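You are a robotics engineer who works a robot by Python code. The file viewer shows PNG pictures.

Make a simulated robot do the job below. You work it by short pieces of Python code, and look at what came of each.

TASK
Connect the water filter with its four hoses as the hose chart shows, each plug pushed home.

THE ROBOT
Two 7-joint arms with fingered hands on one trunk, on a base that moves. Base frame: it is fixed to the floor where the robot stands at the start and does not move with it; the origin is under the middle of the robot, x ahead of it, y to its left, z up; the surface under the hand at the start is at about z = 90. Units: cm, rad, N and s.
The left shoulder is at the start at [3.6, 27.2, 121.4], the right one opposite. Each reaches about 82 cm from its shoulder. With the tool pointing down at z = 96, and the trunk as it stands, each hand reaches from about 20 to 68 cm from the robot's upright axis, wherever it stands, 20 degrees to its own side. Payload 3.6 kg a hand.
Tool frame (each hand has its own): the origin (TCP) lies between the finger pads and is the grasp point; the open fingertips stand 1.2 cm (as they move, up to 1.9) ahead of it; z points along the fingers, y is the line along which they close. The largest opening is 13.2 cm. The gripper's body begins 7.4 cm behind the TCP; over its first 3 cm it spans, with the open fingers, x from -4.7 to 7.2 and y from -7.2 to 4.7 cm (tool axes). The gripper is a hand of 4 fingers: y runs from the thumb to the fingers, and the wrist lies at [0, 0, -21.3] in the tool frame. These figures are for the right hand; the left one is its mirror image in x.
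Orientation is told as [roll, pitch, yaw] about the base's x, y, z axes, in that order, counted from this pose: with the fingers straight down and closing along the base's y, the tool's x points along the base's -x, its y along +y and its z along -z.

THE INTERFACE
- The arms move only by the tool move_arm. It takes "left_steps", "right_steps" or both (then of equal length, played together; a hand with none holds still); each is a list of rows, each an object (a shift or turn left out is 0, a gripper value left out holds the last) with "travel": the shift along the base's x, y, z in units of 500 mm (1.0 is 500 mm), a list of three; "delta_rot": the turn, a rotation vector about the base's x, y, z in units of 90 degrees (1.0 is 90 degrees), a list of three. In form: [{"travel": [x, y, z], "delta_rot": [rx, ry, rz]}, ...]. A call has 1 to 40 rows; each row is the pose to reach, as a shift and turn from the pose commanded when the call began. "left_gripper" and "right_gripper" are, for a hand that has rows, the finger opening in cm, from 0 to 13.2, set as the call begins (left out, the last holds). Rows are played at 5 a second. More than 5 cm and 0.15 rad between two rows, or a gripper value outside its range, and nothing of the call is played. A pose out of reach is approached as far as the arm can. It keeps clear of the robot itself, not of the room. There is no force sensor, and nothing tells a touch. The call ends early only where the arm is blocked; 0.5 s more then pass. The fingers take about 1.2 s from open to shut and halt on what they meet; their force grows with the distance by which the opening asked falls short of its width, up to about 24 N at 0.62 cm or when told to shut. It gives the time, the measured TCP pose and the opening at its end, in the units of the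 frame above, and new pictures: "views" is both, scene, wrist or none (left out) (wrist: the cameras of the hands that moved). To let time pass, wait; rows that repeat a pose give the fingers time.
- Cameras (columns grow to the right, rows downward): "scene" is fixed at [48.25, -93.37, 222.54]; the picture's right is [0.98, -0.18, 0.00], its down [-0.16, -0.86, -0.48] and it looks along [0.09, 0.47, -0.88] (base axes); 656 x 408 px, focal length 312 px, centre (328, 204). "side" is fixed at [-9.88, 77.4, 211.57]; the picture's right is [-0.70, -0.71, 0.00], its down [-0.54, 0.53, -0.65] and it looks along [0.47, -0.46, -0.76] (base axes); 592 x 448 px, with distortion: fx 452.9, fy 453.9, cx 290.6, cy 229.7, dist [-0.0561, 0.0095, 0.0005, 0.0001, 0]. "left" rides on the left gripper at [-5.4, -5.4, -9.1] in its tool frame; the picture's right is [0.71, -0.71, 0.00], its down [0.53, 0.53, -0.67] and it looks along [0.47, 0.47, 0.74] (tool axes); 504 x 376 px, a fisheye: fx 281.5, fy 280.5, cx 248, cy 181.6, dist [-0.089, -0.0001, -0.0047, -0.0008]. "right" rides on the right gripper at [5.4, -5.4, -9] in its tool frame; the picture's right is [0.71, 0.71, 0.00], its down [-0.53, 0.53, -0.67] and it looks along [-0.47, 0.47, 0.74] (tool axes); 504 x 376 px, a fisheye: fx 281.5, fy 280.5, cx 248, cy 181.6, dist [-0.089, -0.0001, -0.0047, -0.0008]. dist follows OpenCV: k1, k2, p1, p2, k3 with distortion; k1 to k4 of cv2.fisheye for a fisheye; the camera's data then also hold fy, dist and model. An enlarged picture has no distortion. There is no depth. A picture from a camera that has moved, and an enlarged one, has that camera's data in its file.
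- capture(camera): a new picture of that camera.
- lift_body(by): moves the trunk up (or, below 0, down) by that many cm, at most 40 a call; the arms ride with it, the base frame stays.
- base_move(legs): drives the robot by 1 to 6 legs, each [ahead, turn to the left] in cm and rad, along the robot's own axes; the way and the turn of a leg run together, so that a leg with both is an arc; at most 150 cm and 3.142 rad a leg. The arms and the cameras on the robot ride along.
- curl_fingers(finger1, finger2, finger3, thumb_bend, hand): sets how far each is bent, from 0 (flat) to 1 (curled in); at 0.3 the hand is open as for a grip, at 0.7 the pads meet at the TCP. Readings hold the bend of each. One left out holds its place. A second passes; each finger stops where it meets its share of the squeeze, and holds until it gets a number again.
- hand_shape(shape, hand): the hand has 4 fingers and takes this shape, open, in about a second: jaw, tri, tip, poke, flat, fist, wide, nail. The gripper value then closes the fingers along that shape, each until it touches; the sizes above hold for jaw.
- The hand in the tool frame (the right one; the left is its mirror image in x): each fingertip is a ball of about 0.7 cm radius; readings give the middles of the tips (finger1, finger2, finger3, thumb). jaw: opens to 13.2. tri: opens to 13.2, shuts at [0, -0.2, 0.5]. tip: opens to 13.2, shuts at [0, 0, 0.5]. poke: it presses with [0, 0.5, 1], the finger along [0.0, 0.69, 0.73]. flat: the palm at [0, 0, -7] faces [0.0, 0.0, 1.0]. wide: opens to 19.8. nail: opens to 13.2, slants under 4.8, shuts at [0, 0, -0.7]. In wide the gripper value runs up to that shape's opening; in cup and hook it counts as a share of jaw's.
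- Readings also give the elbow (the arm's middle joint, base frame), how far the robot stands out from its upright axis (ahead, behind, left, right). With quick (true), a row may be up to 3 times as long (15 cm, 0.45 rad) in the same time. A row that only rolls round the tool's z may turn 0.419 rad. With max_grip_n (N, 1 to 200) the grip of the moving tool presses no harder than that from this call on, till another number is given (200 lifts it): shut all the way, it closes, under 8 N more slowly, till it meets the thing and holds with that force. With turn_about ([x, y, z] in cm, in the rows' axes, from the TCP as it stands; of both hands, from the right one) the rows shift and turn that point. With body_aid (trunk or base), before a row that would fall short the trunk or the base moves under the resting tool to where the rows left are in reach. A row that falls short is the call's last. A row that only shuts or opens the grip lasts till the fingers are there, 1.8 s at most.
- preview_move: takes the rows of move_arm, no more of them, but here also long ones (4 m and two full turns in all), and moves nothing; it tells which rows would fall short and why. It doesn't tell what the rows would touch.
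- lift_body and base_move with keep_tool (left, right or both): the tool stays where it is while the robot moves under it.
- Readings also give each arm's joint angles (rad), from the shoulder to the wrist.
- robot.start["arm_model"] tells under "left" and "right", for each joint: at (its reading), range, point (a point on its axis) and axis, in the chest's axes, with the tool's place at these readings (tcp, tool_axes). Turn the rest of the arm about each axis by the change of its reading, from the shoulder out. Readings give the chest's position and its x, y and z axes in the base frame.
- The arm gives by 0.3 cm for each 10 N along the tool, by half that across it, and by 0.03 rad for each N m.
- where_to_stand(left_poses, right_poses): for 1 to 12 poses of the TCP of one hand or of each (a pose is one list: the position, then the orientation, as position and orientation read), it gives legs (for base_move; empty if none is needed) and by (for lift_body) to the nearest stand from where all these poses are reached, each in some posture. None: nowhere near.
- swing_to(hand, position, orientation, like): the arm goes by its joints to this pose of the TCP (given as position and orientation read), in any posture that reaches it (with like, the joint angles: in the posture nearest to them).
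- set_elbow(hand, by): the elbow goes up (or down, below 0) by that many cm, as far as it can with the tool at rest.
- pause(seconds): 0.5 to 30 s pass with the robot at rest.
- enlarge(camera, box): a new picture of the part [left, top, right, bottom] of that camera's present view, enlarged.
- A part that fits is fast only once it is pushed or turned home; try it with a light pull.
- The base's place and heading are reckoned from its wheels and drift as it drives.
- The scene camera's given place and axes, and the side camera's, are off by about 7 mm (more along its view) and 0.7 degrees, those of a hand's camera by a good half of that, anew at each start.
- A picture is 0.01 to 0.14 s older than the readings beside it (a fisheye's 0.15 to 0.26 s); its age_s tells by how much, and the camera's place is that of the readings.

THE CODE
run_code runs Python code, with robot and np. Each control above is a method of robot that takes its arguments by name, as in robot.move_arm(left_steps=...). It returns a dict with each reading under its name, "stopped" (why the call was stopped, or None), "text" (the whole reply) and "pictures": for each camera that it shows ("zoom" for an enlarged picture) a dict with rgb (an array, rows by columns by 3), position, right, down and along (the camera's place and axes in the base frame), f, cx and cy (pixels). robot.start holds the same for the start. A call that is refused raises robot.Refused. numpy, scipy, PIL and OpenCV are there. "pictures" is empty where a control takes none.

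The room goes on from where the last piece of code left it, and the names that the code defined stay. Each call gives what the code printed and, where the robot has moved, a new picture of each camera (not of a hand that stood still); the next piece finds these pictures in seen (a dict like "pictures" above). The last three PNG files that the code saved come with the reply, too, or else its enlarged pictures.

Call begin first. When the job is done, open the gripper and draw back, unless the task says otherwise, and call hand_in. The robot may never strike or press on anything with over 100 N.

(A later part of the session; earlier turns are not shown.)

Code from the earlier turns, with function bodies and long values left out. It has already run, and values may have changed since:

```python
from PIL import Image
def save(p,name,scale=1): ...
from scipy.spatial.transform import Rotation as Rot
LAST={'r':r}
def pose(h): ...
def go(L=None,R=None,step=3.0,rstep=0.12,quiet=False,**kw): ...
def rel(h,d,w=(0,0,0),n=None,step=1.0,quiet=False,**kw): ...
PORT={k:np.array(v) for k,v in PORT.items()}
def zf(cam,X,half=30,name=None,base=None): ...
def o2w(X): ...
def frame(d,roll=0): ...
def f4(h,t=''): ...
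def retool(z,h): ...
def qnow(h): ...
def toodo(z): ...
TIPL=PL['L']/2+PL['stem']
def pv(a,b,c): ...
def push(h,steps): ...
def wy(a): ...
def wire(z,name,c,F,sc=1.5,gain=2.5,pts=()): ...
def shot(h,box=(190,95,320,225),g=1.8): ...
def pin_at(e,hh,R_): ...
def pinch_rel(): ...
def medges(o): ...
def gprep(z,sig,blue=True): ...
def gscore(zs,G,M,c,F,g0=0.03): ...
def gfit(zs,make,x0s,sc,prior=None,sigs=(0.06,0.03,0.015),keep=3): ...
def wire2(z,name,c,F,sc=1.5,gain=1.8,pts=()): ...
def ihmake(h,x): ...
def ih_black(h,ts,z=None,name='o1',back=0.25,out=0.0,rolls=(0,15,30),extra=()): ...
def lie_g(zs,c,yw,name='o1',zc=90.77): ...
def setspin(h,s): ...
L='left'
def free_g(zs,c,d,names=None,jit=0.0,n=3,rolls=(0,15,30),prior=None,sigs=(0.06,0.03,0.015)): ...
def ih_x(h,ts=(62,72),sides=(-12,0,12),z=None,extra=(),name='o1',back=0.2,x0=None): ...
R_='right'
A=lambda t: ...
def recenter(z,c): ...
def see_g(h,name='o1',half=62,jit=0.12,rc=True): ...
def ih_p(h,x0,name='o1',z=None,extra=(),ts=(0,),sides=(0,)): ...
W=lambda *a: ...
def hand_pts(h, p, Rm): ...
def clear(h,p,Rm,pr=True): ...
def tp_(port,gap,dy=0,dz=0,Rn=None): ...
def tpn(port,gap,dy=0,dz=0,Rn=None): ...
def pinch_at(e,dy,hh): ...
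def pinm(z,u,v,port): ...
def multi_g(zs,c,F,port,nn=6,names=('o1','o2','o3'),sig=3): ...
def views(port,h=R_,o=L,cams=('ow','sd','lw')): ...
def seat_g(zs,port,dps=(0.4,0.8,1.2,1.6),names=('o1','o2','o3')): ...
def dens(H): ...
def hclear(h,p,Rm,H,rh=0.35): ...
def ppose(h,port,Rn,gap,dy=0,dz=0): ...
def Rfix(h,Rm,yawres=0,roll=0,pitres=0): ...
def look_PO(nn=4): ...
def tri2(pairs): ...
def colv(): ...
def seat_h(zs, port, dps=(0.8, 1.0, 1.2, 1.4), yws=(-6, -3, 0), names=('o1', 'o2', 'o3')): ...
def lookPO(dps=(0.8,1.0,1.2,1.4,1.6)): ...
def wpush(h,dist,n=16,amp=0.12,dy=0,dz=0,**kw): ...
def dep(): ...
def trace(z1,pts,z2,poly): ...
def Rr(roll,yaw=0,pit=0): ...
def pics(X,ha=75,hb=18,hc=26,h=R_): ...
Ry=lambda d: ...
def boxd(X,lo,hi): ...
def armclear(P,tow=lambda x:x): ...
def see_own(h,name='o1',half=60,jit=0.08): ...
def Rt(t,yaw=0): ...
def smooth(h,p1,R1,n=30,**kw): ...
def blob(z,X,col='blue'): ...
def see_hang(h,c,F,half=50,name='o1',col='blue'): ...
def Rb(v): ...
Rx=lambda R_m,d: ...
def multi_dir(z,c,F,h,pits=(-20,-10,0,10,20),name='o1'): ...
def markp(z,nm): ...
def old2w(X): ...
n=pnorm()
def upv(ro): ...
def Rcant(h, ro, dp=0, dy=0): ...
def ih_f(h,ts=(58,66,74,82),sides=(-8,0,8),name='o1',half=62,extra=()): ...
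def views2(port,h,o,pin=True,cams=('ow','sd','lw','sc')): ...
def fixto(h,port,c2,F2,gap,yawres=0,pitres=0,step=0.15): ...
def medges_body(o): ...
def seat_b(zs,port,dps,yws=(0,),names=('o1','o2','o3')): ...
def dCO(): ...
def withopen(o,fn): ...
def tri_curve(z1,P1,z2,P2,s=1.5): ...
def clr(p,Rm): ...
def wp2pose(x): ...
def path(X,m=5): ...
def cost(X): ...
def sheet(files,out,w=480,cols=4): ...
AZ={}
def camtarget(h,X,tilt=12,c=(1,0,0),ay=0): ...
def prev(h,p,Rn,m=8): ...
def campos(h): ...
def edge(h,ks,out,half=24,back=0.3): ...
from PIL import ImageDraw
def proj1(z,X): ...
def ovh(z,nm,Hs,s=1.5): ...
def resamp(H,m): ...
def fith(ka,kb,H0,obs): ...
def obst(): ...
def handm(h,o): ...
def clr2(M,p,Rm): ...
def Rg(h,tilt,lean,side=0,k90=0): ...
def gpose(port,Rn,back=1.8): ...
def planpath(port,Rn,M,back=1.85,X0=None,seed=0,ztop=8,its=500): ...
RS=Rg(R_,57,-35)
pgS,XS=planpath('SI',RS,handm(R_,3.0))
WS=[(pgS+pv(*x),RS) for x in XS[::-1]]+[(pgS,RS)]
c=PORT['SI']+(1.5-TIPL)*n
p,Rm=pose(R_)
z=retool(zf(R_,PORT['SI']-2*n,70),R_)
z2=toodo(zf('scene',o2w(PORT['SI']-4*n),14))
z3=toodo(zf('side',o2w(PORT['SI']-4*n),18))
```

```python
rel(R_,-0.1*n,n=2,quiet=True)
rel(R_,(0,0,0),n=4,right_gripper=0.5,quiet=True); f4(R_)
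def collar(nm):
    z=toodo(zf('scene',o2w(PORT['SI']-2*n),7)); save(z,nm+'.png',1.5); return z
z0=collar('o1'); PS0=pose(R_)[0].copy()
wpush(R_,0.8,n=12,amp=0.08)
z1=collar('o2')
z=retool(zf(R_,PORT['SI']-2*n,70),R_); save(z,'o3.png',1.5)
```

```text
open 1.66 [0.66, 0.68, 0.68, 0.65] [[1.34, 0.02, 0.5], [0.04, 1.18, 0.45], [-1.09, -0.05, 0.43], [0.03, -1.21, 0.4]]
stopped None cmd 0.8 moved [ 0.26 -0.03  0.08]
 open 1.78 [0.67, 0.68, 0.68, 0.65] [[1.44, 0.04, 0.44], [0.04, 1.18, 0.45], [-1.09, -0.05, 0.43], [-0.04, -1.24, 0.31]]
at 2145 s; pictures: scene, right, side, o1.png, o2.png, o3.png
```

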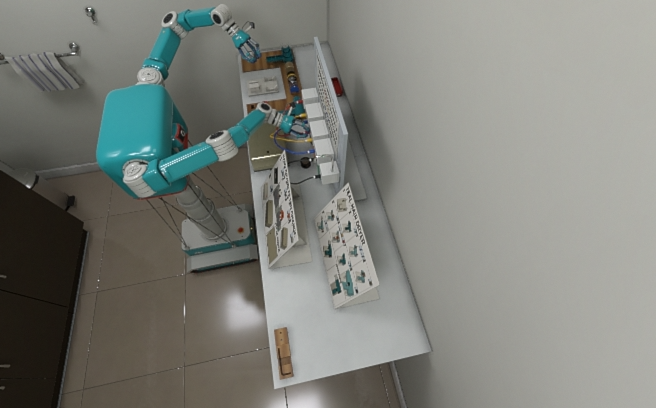

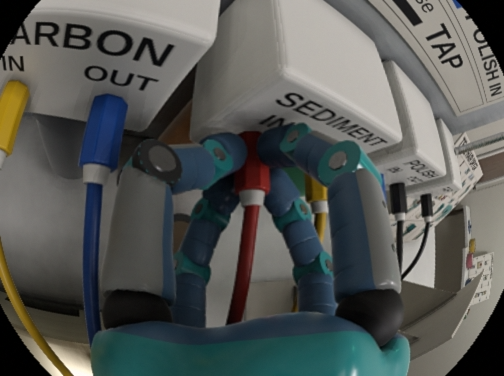

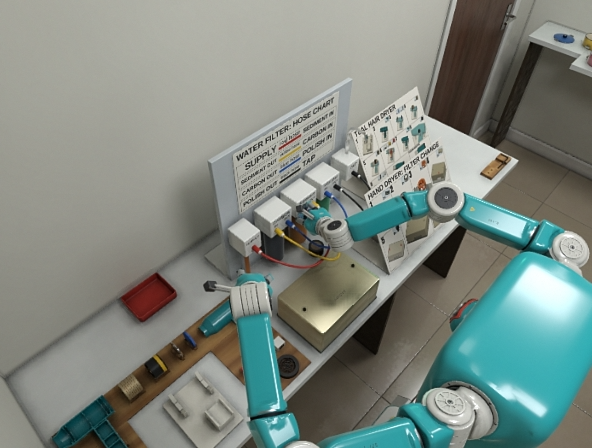

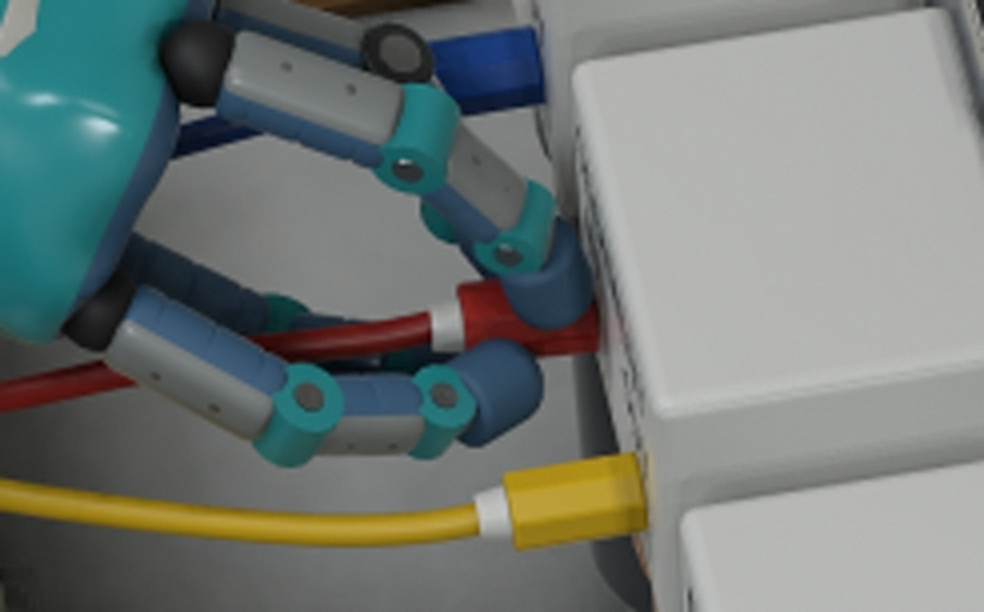

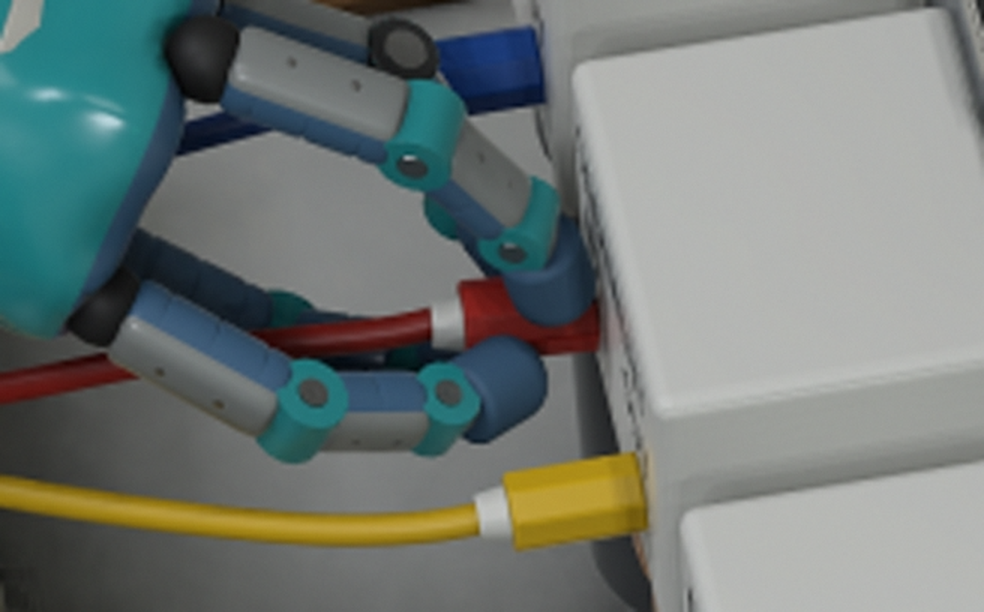

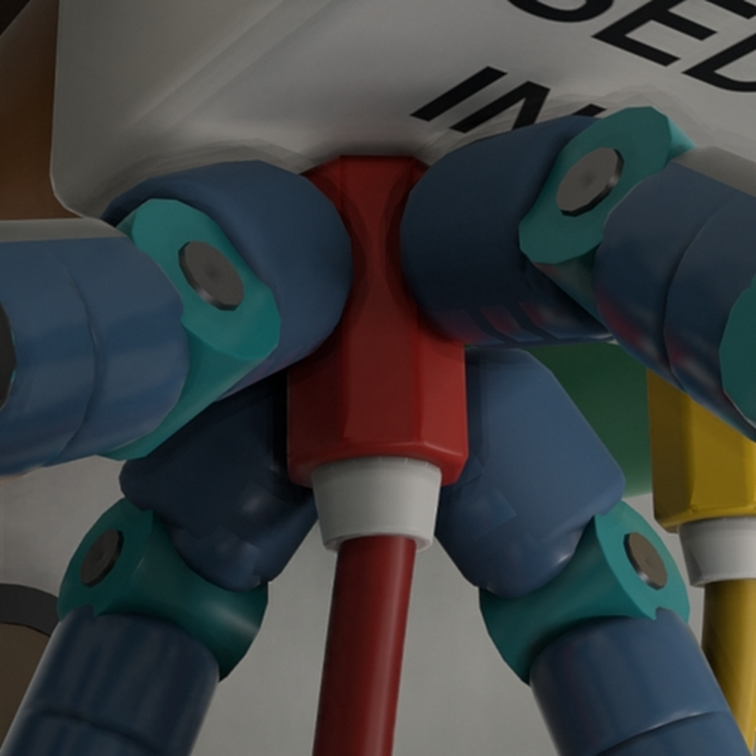

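```python
def cmpz(k,out='o1.png',old=None):
    zo=AZ[k][1] if old is None else old; zn=toodo(zf('scene',o2w(PORT[k]-1.3*n),7))
    u,v=proj1(zo,[PORT[k]-1.3*n])[0]; ims=[]
    for z in (zo,zn):
        a=(np.clip(np.array(z['rgb'])/255.,0,1)**(1/1.6)*255).astype(np.uint8); im=Image.fromarray(a).crop((int(u-90),int(v-45),int(u+90),int(v+55))).resize((1080,600),Image.BICUBIC); d=ImageDraw.Draw(im)
        for x in range(0,1080,60): d.line((x,0,x,600),fill=(0,255,0),width=1)
        ims.append(im)
    o=Image.new('RGB',(1080,1200)); o.paste(ims[0],(0,0)); o.paste(ims[1],(0,600)); o.save(out)
    print('px per cm',6*np.linalg.norm(np.diff(proj1(zo,[PORT[k],PORT[k]-n]),axis=0)))
cmpz('SI')
```

```text
px per cm 205.1674874107482
at 2145 s; pictures: o1.png
```

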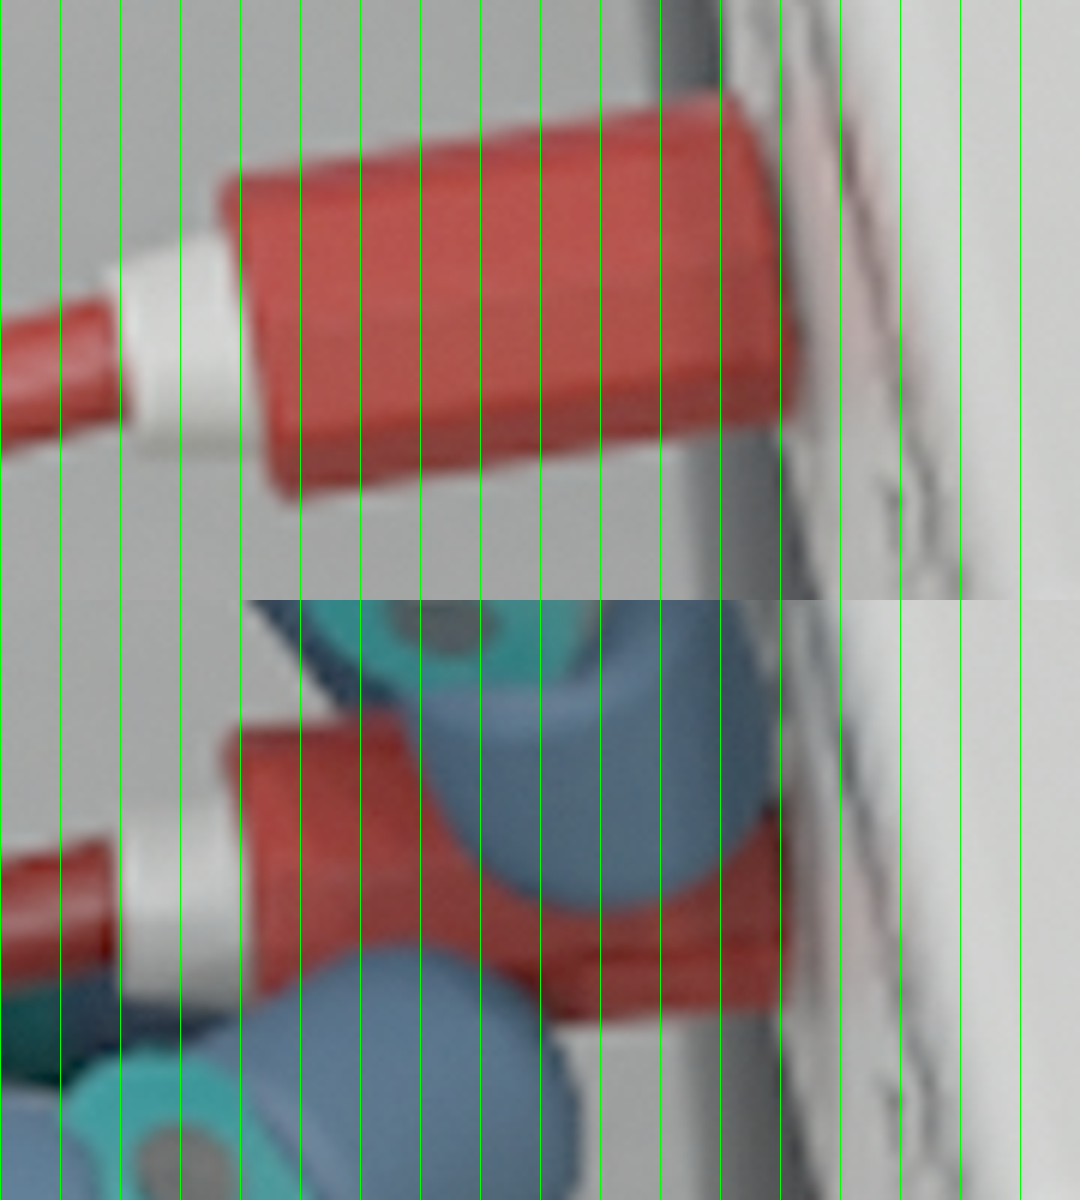

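```python
def tipinfo(h,port):
    p,Rm=pose(h); u=Rm@np.array([1 if h==R_ else -1,-1,0])/np.sqrt(2); u=u-n*(u@n); u/=np.linalg.norm(u); s=np.cross(u,n)
    for t in LAST['r'][h+'_fingertips']:
        d=p+Rm@np.array(t)-PORT[port]; print('from face %.2f  up %.2f  side %.2f'%(-d@n,d@u,d@s))
    return u,s
u,s=tipinfo(R_,'SI'); print(u.round(2),s.round(2)); print(np.degrees(Rot.from_matrix(pose(R_)[1]@RS.T).as_rotvec()).round(1), (pose(R_)[0]-pgS).round(2))
```

```text
from face 1.01  up 0.98  side -1.18
from face 1.97  up -0.54  side -0.99
from face 1.95  up -0.47  side 0.68
from face 1.19  up 0.93  side 0.78
[-0.02  0.58  0.82] [-0.02  0.82 -0.58]
[-0.1 -0.3  0.2] [ 0.32 -0.02  0.19]
at 2145 s; pictures: none, as the robot has not moved
```

```python
rel(R_,-0.35*u,n=5); 
cmpz('SI'); _=tipinfo(R_,'SI')
```

```text
right [ 47.73   8.65 110.32] [-10.6, 63.5, 149.7] open 1.77 q [1.76, 0.18, -1.77, 0.96, -2.32, 1.26, 0.32] elb [14.0, -8.0, 128.0]
px per cm 205.1674874107482
from face 0.99  up 0.95  side -1.17
from face 1.94  up -0.57  side -0.98
from face 1.92  up -0.50  side 0.68
from face 1.17  up 0.90  side 0.78
at 2147 s; pictures: scene, side, o1.png
```

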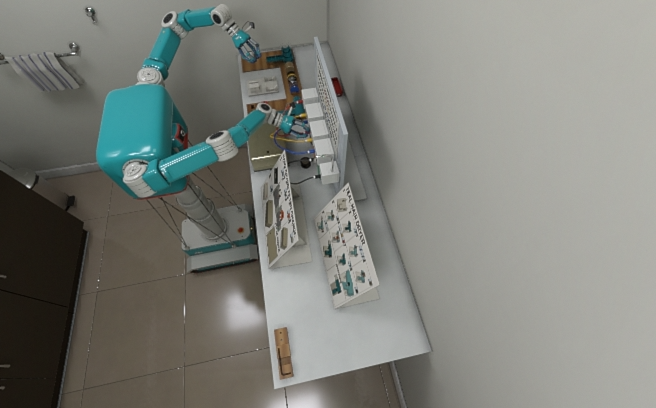

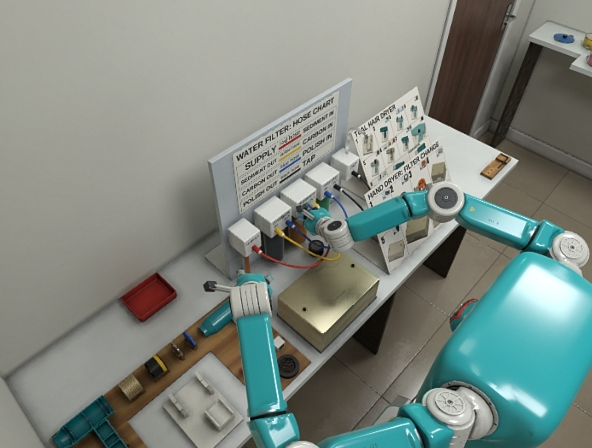

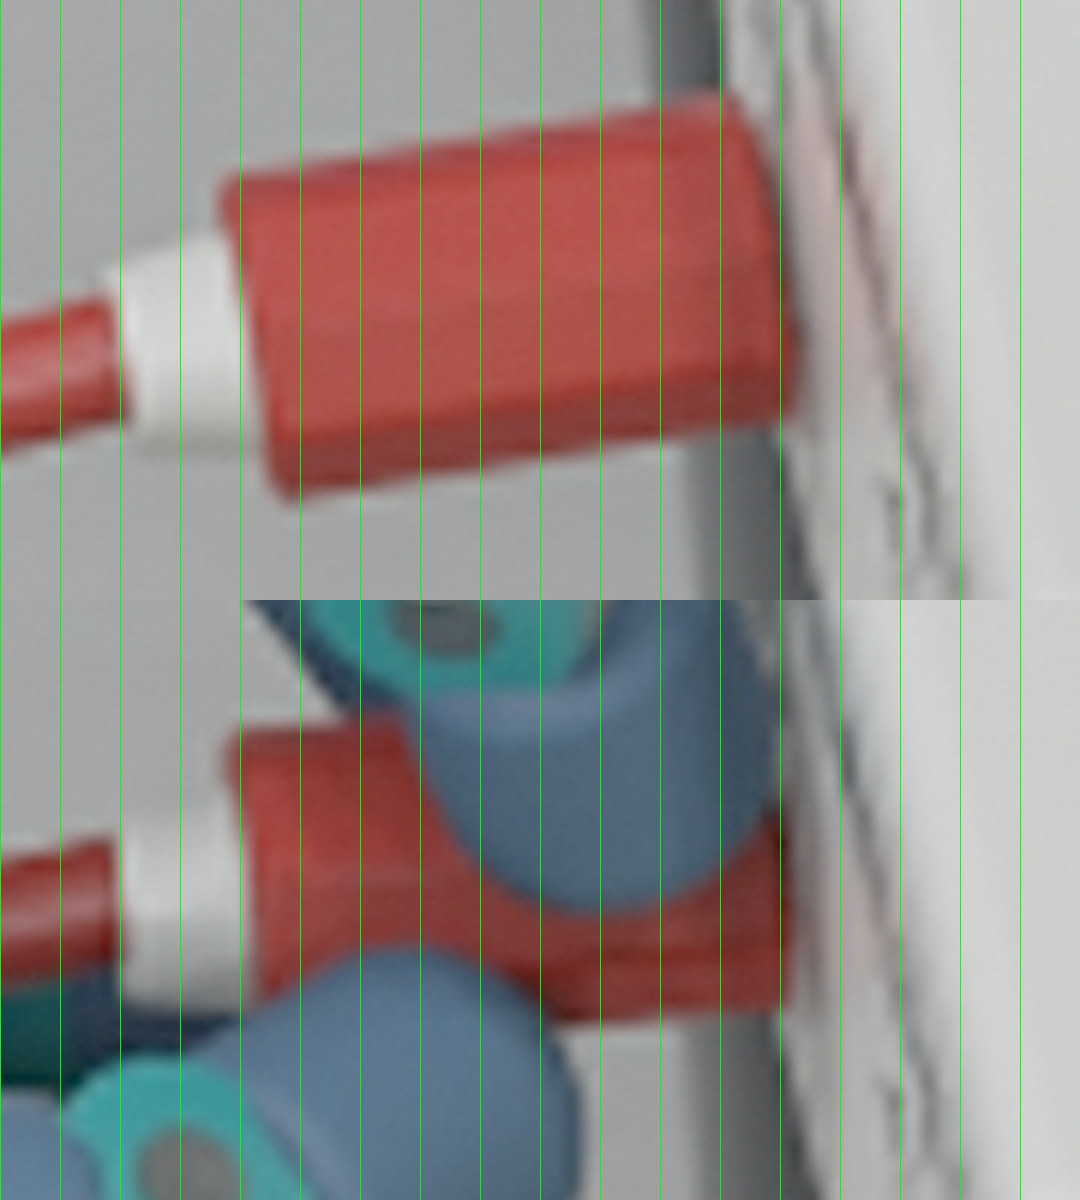

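```python
rel(R_,0.42*u,-s*np.radians(3.0),n=6)
cmpz('SI'); _=tipinfo(R_,'SI'); print(np.degrees(Rot.from_matrix(pose(R_)[1]@RS.T).as_rotvec()).round(1), (pose(R_)[0]-pgS).round(2))
```

```text
right [ 47.6    8.77 110.02] [-13.1, 64.7, 149.0] open 1.76 q [1.76, 0.2, -1.78, 1.01, -2.36, 1.25, 0.36] elb [14.0, -8.0, 128.0]
px per cm 205.1674874107482
from face 1.25  up 0.77  side -0.73
from face 2.03  up -0.75  side -0.71
from face 2.02  up -0.67  side 0.96
from face 1.33  up 0.76  side 1.06
[ 0.2 -2.1  1.9] [ 0.21  0.09 -0.14]
at 2149 s; pictures: scene, side, o1.png
```

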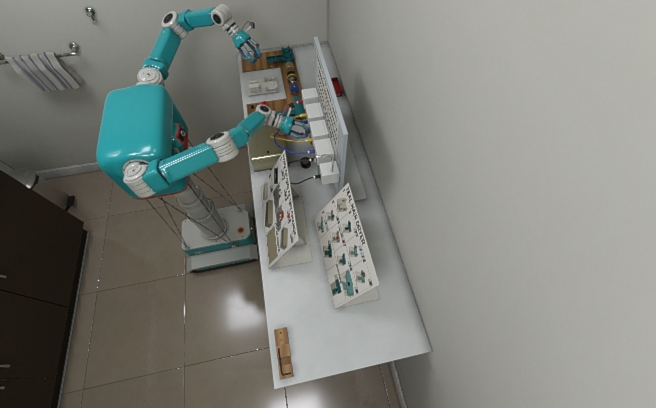

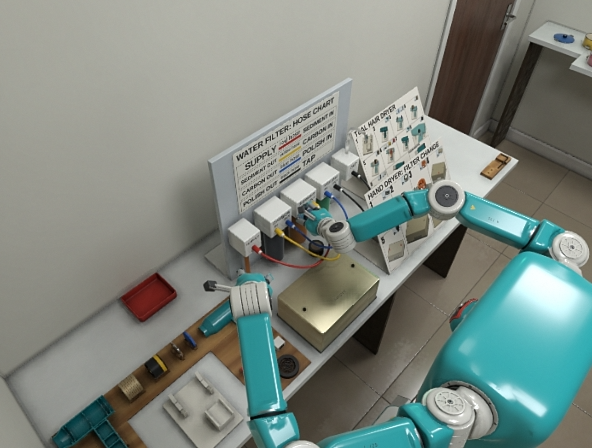

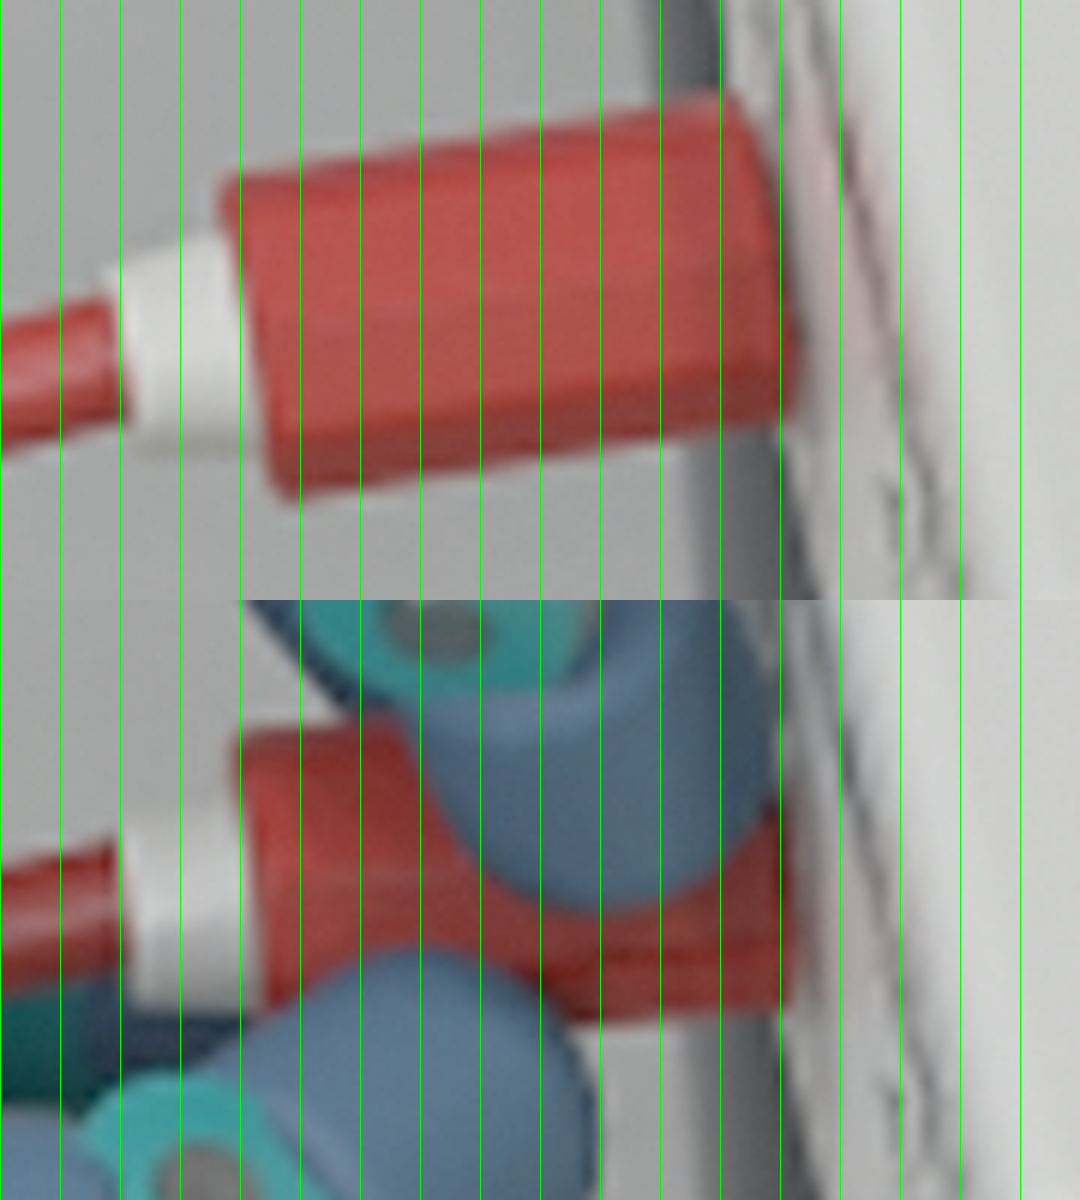

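```python
rel(R_,-0.15*u,-s*np.radians(2.0),n=3,quiet=True)
wpush(R_,0.6,n=14,amp=0.14)
cmpz('SI'); _=tipinfo(R_,'SI')
z=retool(zf(R_,PORT['SI']-2*n,70),R_); save(z,'o3.png',1.5)
```

```text
stopped None cmd 0.6 moved [ 0.14 -0.06 -0.11]
 open 1.83 [0.67, 0.68, 0.68, 0.65] [[1.26, -0.01, 0.36], [0.04, 1.14, 0.28], [-1.09, -0.05, 0.43], [-0.04, -1.24, 0.31]]
px per cm 205.1674874107482
from face 1.18  up 0.77  side -0.80
from face 2.04  up -0.67  side -0.75
from face 1.89  up -0.71  side 0.89
from face 1.24  up 0.75  side 0.99
at 2153 s; pictures: scene, side, o1.png, o3.png
```

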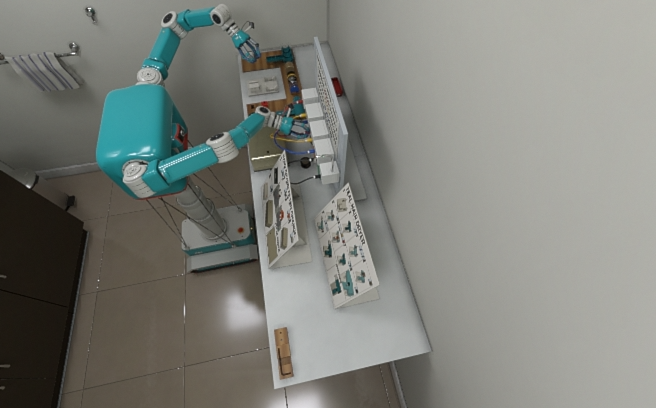

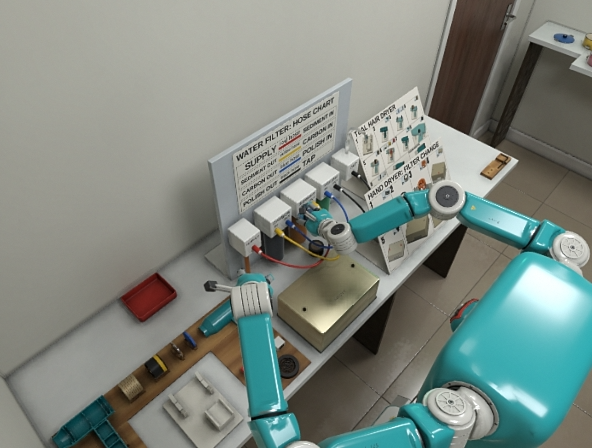

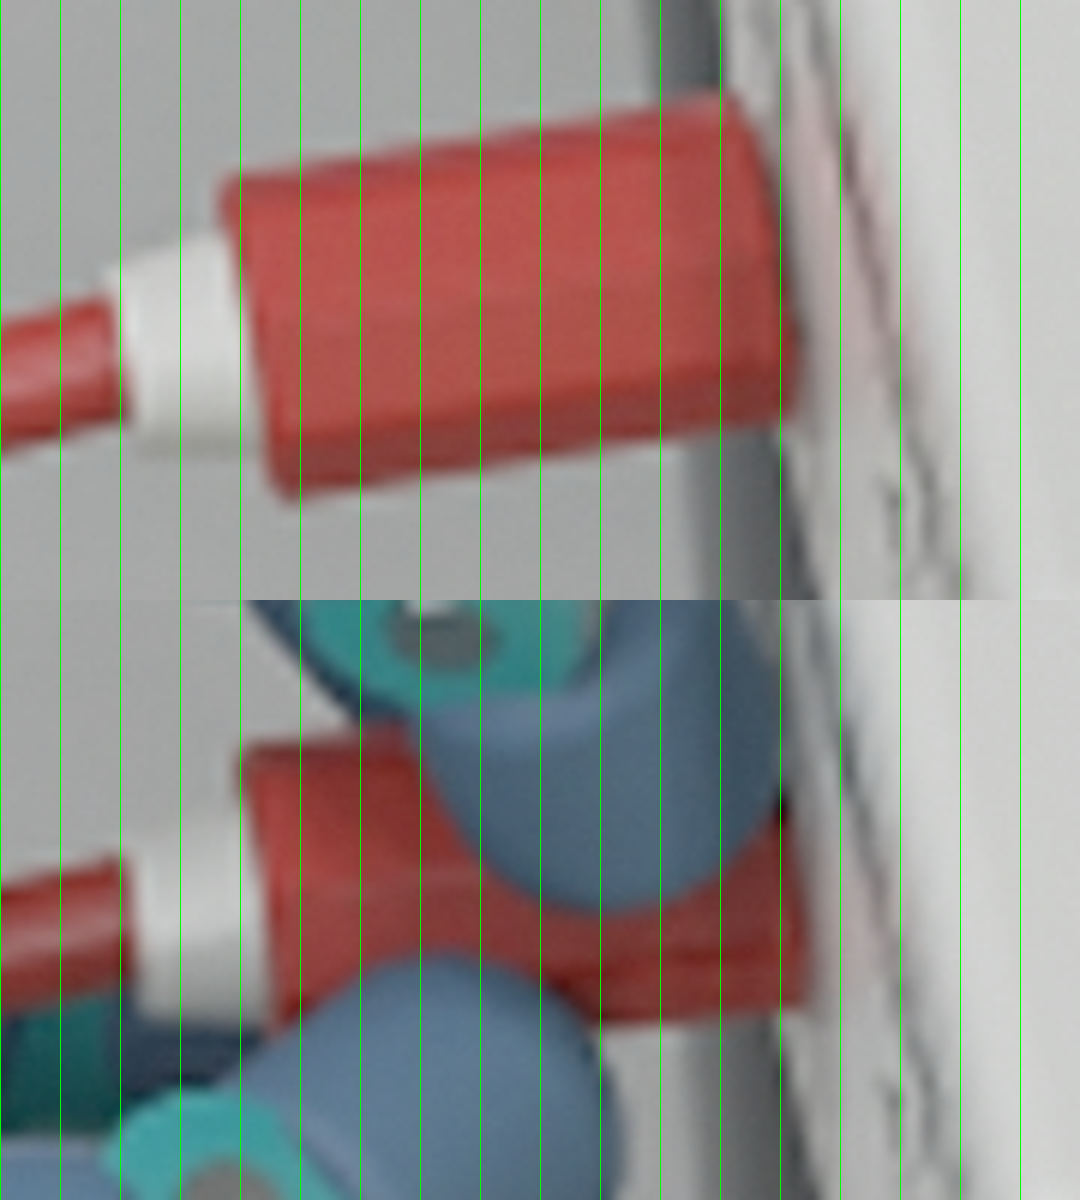

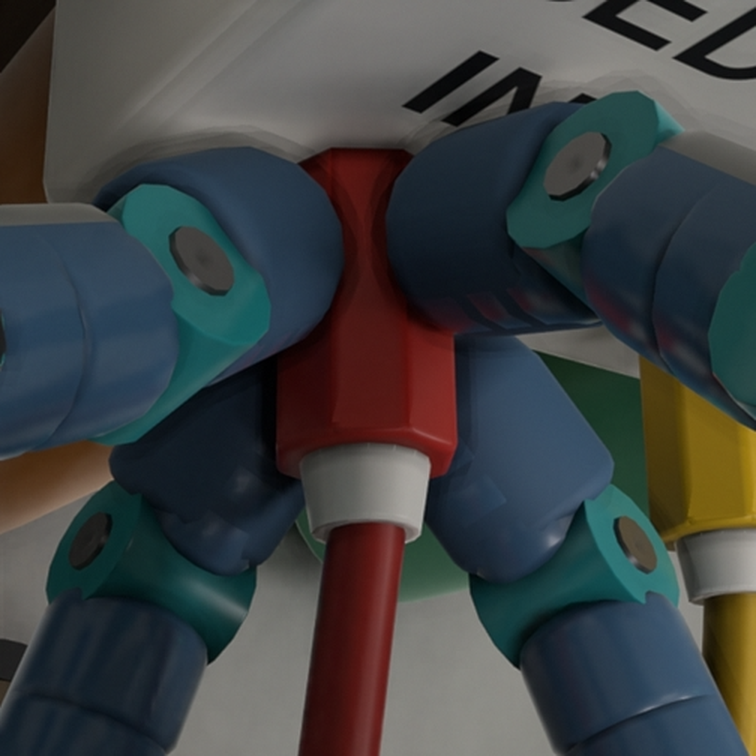

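```python
rel(R_,-0.08*u,-s*np.radians(2.0),n=3,quiet=True)
wpush(R_,0.1,n=10,amp=0.14)
cmpz('SI')
push(R_,[-0.35,-0.3])
cmpz('SI','o2.png'); _=tipinfo(R_,'SI')
```

```text
stopped None cmd 0.1 moved [ 0.01  0.01 -0.01]
 open 1.84 [0.67, 0.68, 0.69, 0.65] [[1.26, -0.01, 0.36], [0.04, 1.14, 0.28], [-1.09, -0.05, 0.43], [-0.04, -1.24, 0.31]]
px per cm 205.1674874107482
cmd -0.35 moved -0.09 [-0.09  0.01  0.15]
cmd -0.65 moved -0.10 [-0.1   0.01  0.15]
 open 1.84 [0.67, 0.68, 0.69, 0.65] [[1.26, -0.01, 0.36], [0.04, 1.14, 0.28], [-1.09, -0.05, 0.43], [-0.04, -1.24, 0.31]]
px per cm 205.1674874107482
from face 1.27  up 0.88  side -0.85
from face 2.07  up -0.59  side -0.80
from face 1.93  up -0.62  side 0.84
from face 1.34  up 0.86  side 0.94
at 2157 s; pictures: scene, side, o1.png, o2.png
```

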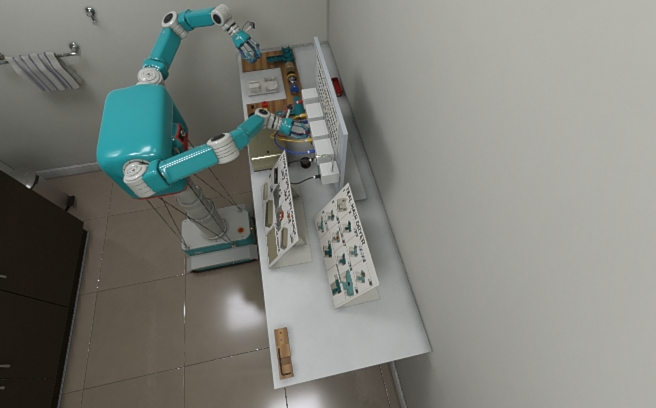

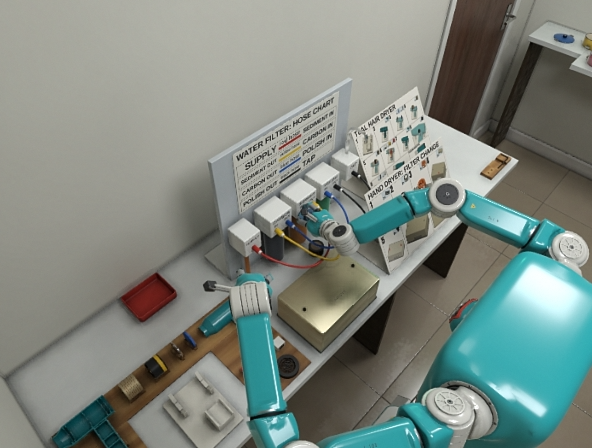

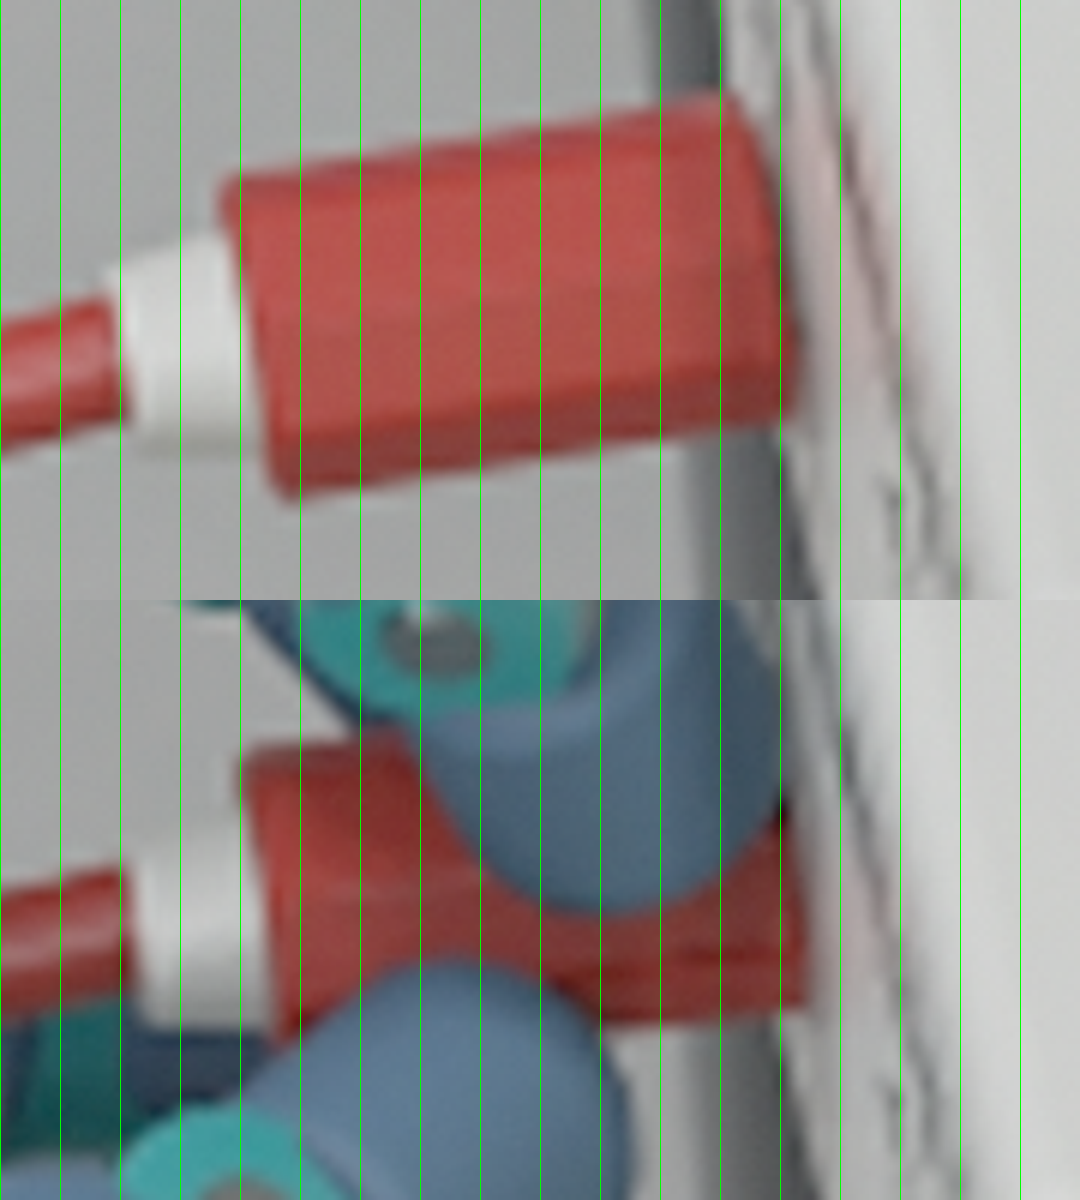

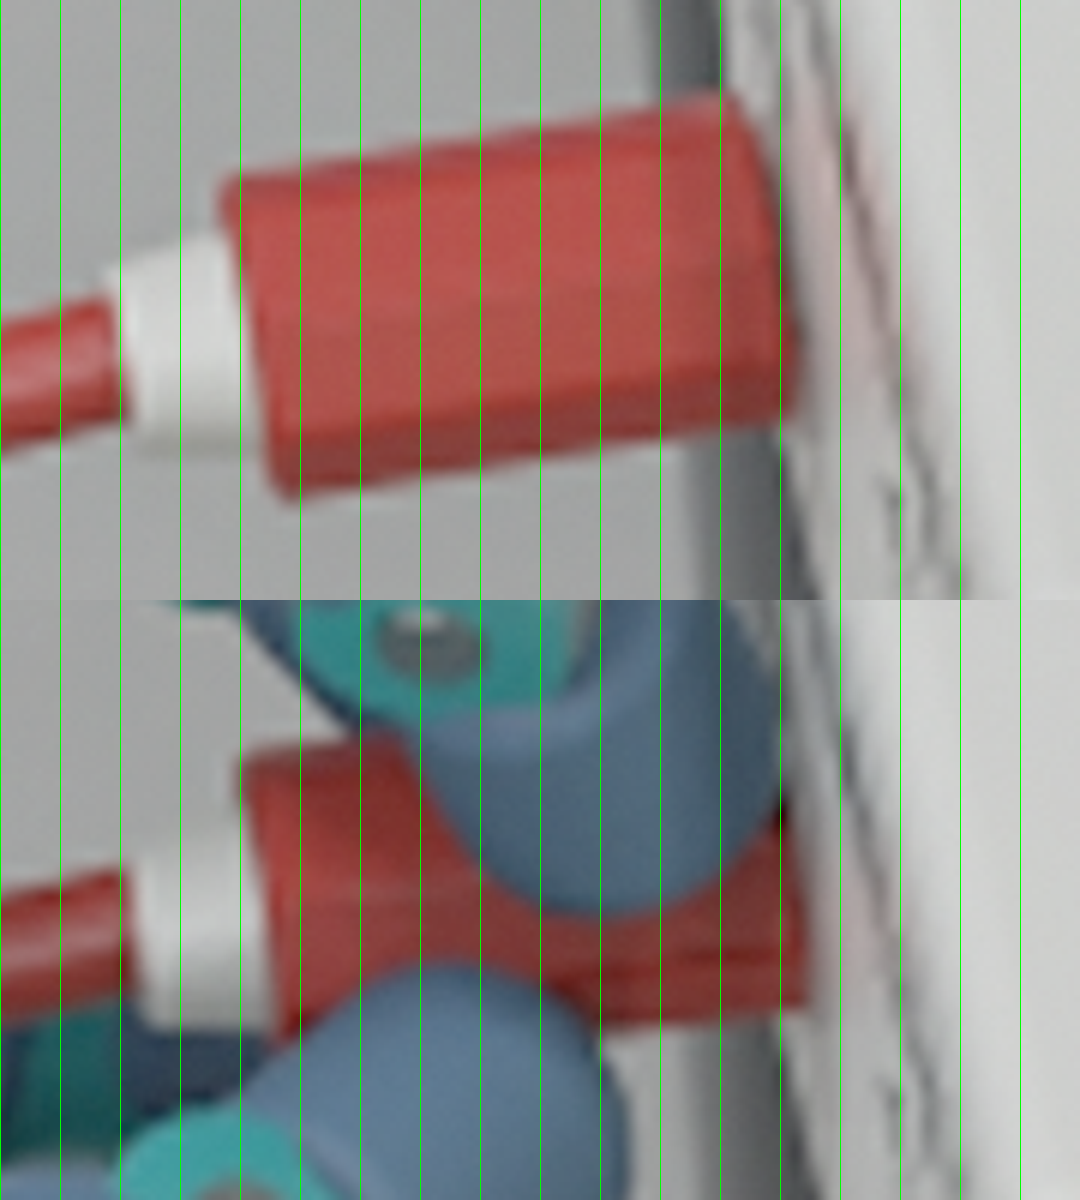

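```python
rel(R_,-0.25*n,n=2,quiet=True)
rel(R_,-0.25*n+0.15*u,n=5,right_gripper=3.0); f4(R_); _=tipinfo(R_,'SI')
go(R=(pgS+pv(-0.5,0.05,0.1),RS),step=0.3,rstep=0.03)
go(R=(pgS+pv(-1.3,0.2,0.35),RS),step=0.4); go(R=WS[3],step=0.5)
cmpz('SI')
z=retool(zf(R_,PORT['SI']-2.5*n,70),R_); save(z,'o3.png',1.5)
```

```text
right [ 47.69   8.65 110.16] [-17.4, 67.7, 147.3] open 2.97 q [1.76, 0.23, -1.81, 1.1, -2.44, 1.24, 0.44] elb [14.0, -9.0, 128.0]
 open 2.97 [0.62, 0.62, 0.62, 0.61] [[2.11, -0.01, 0.54], [-0.05, 2.05, 0.5], [-2.11, 0.03, 0.47], [0.04, -1.95, 0.5]]
from face 0.78  up 1.33  side -1.51
from face 2.13  up -1.33  side -1.44
from face 2.18  up -1.34  side 1.44
from face 0.87  up 1.27  side 1.32
right [ 46.78   8.67 110.23] [-11.1, 63.1, 149.1] open 2.96 q [1.78, 0.2, -1.76, 1.03, -2.33, 1.3, 0.35] elb [14.0, -8.0, 128.0]
right [ 46.14   8.97 110.53] [-9.7, 63.2, 149.7] open 2.95 q [1.78, 0.2, -1.76, 1.04, -2.31, 1.32, 0.35] elb [14.0, -8.0, 129.0]
right [ 44.57   9.45 111.28] [-9.6, 63.1, 150.4] open 2.95 q [1.81, 0.22, -1.75, 1.13, -2.31, 1.36, 0.38] elb [14.0, -9.0, 130.0]
px per cm 205.1674874107482
at 2164 s; pictures: scene, right, side, o1.png, o3.png
```

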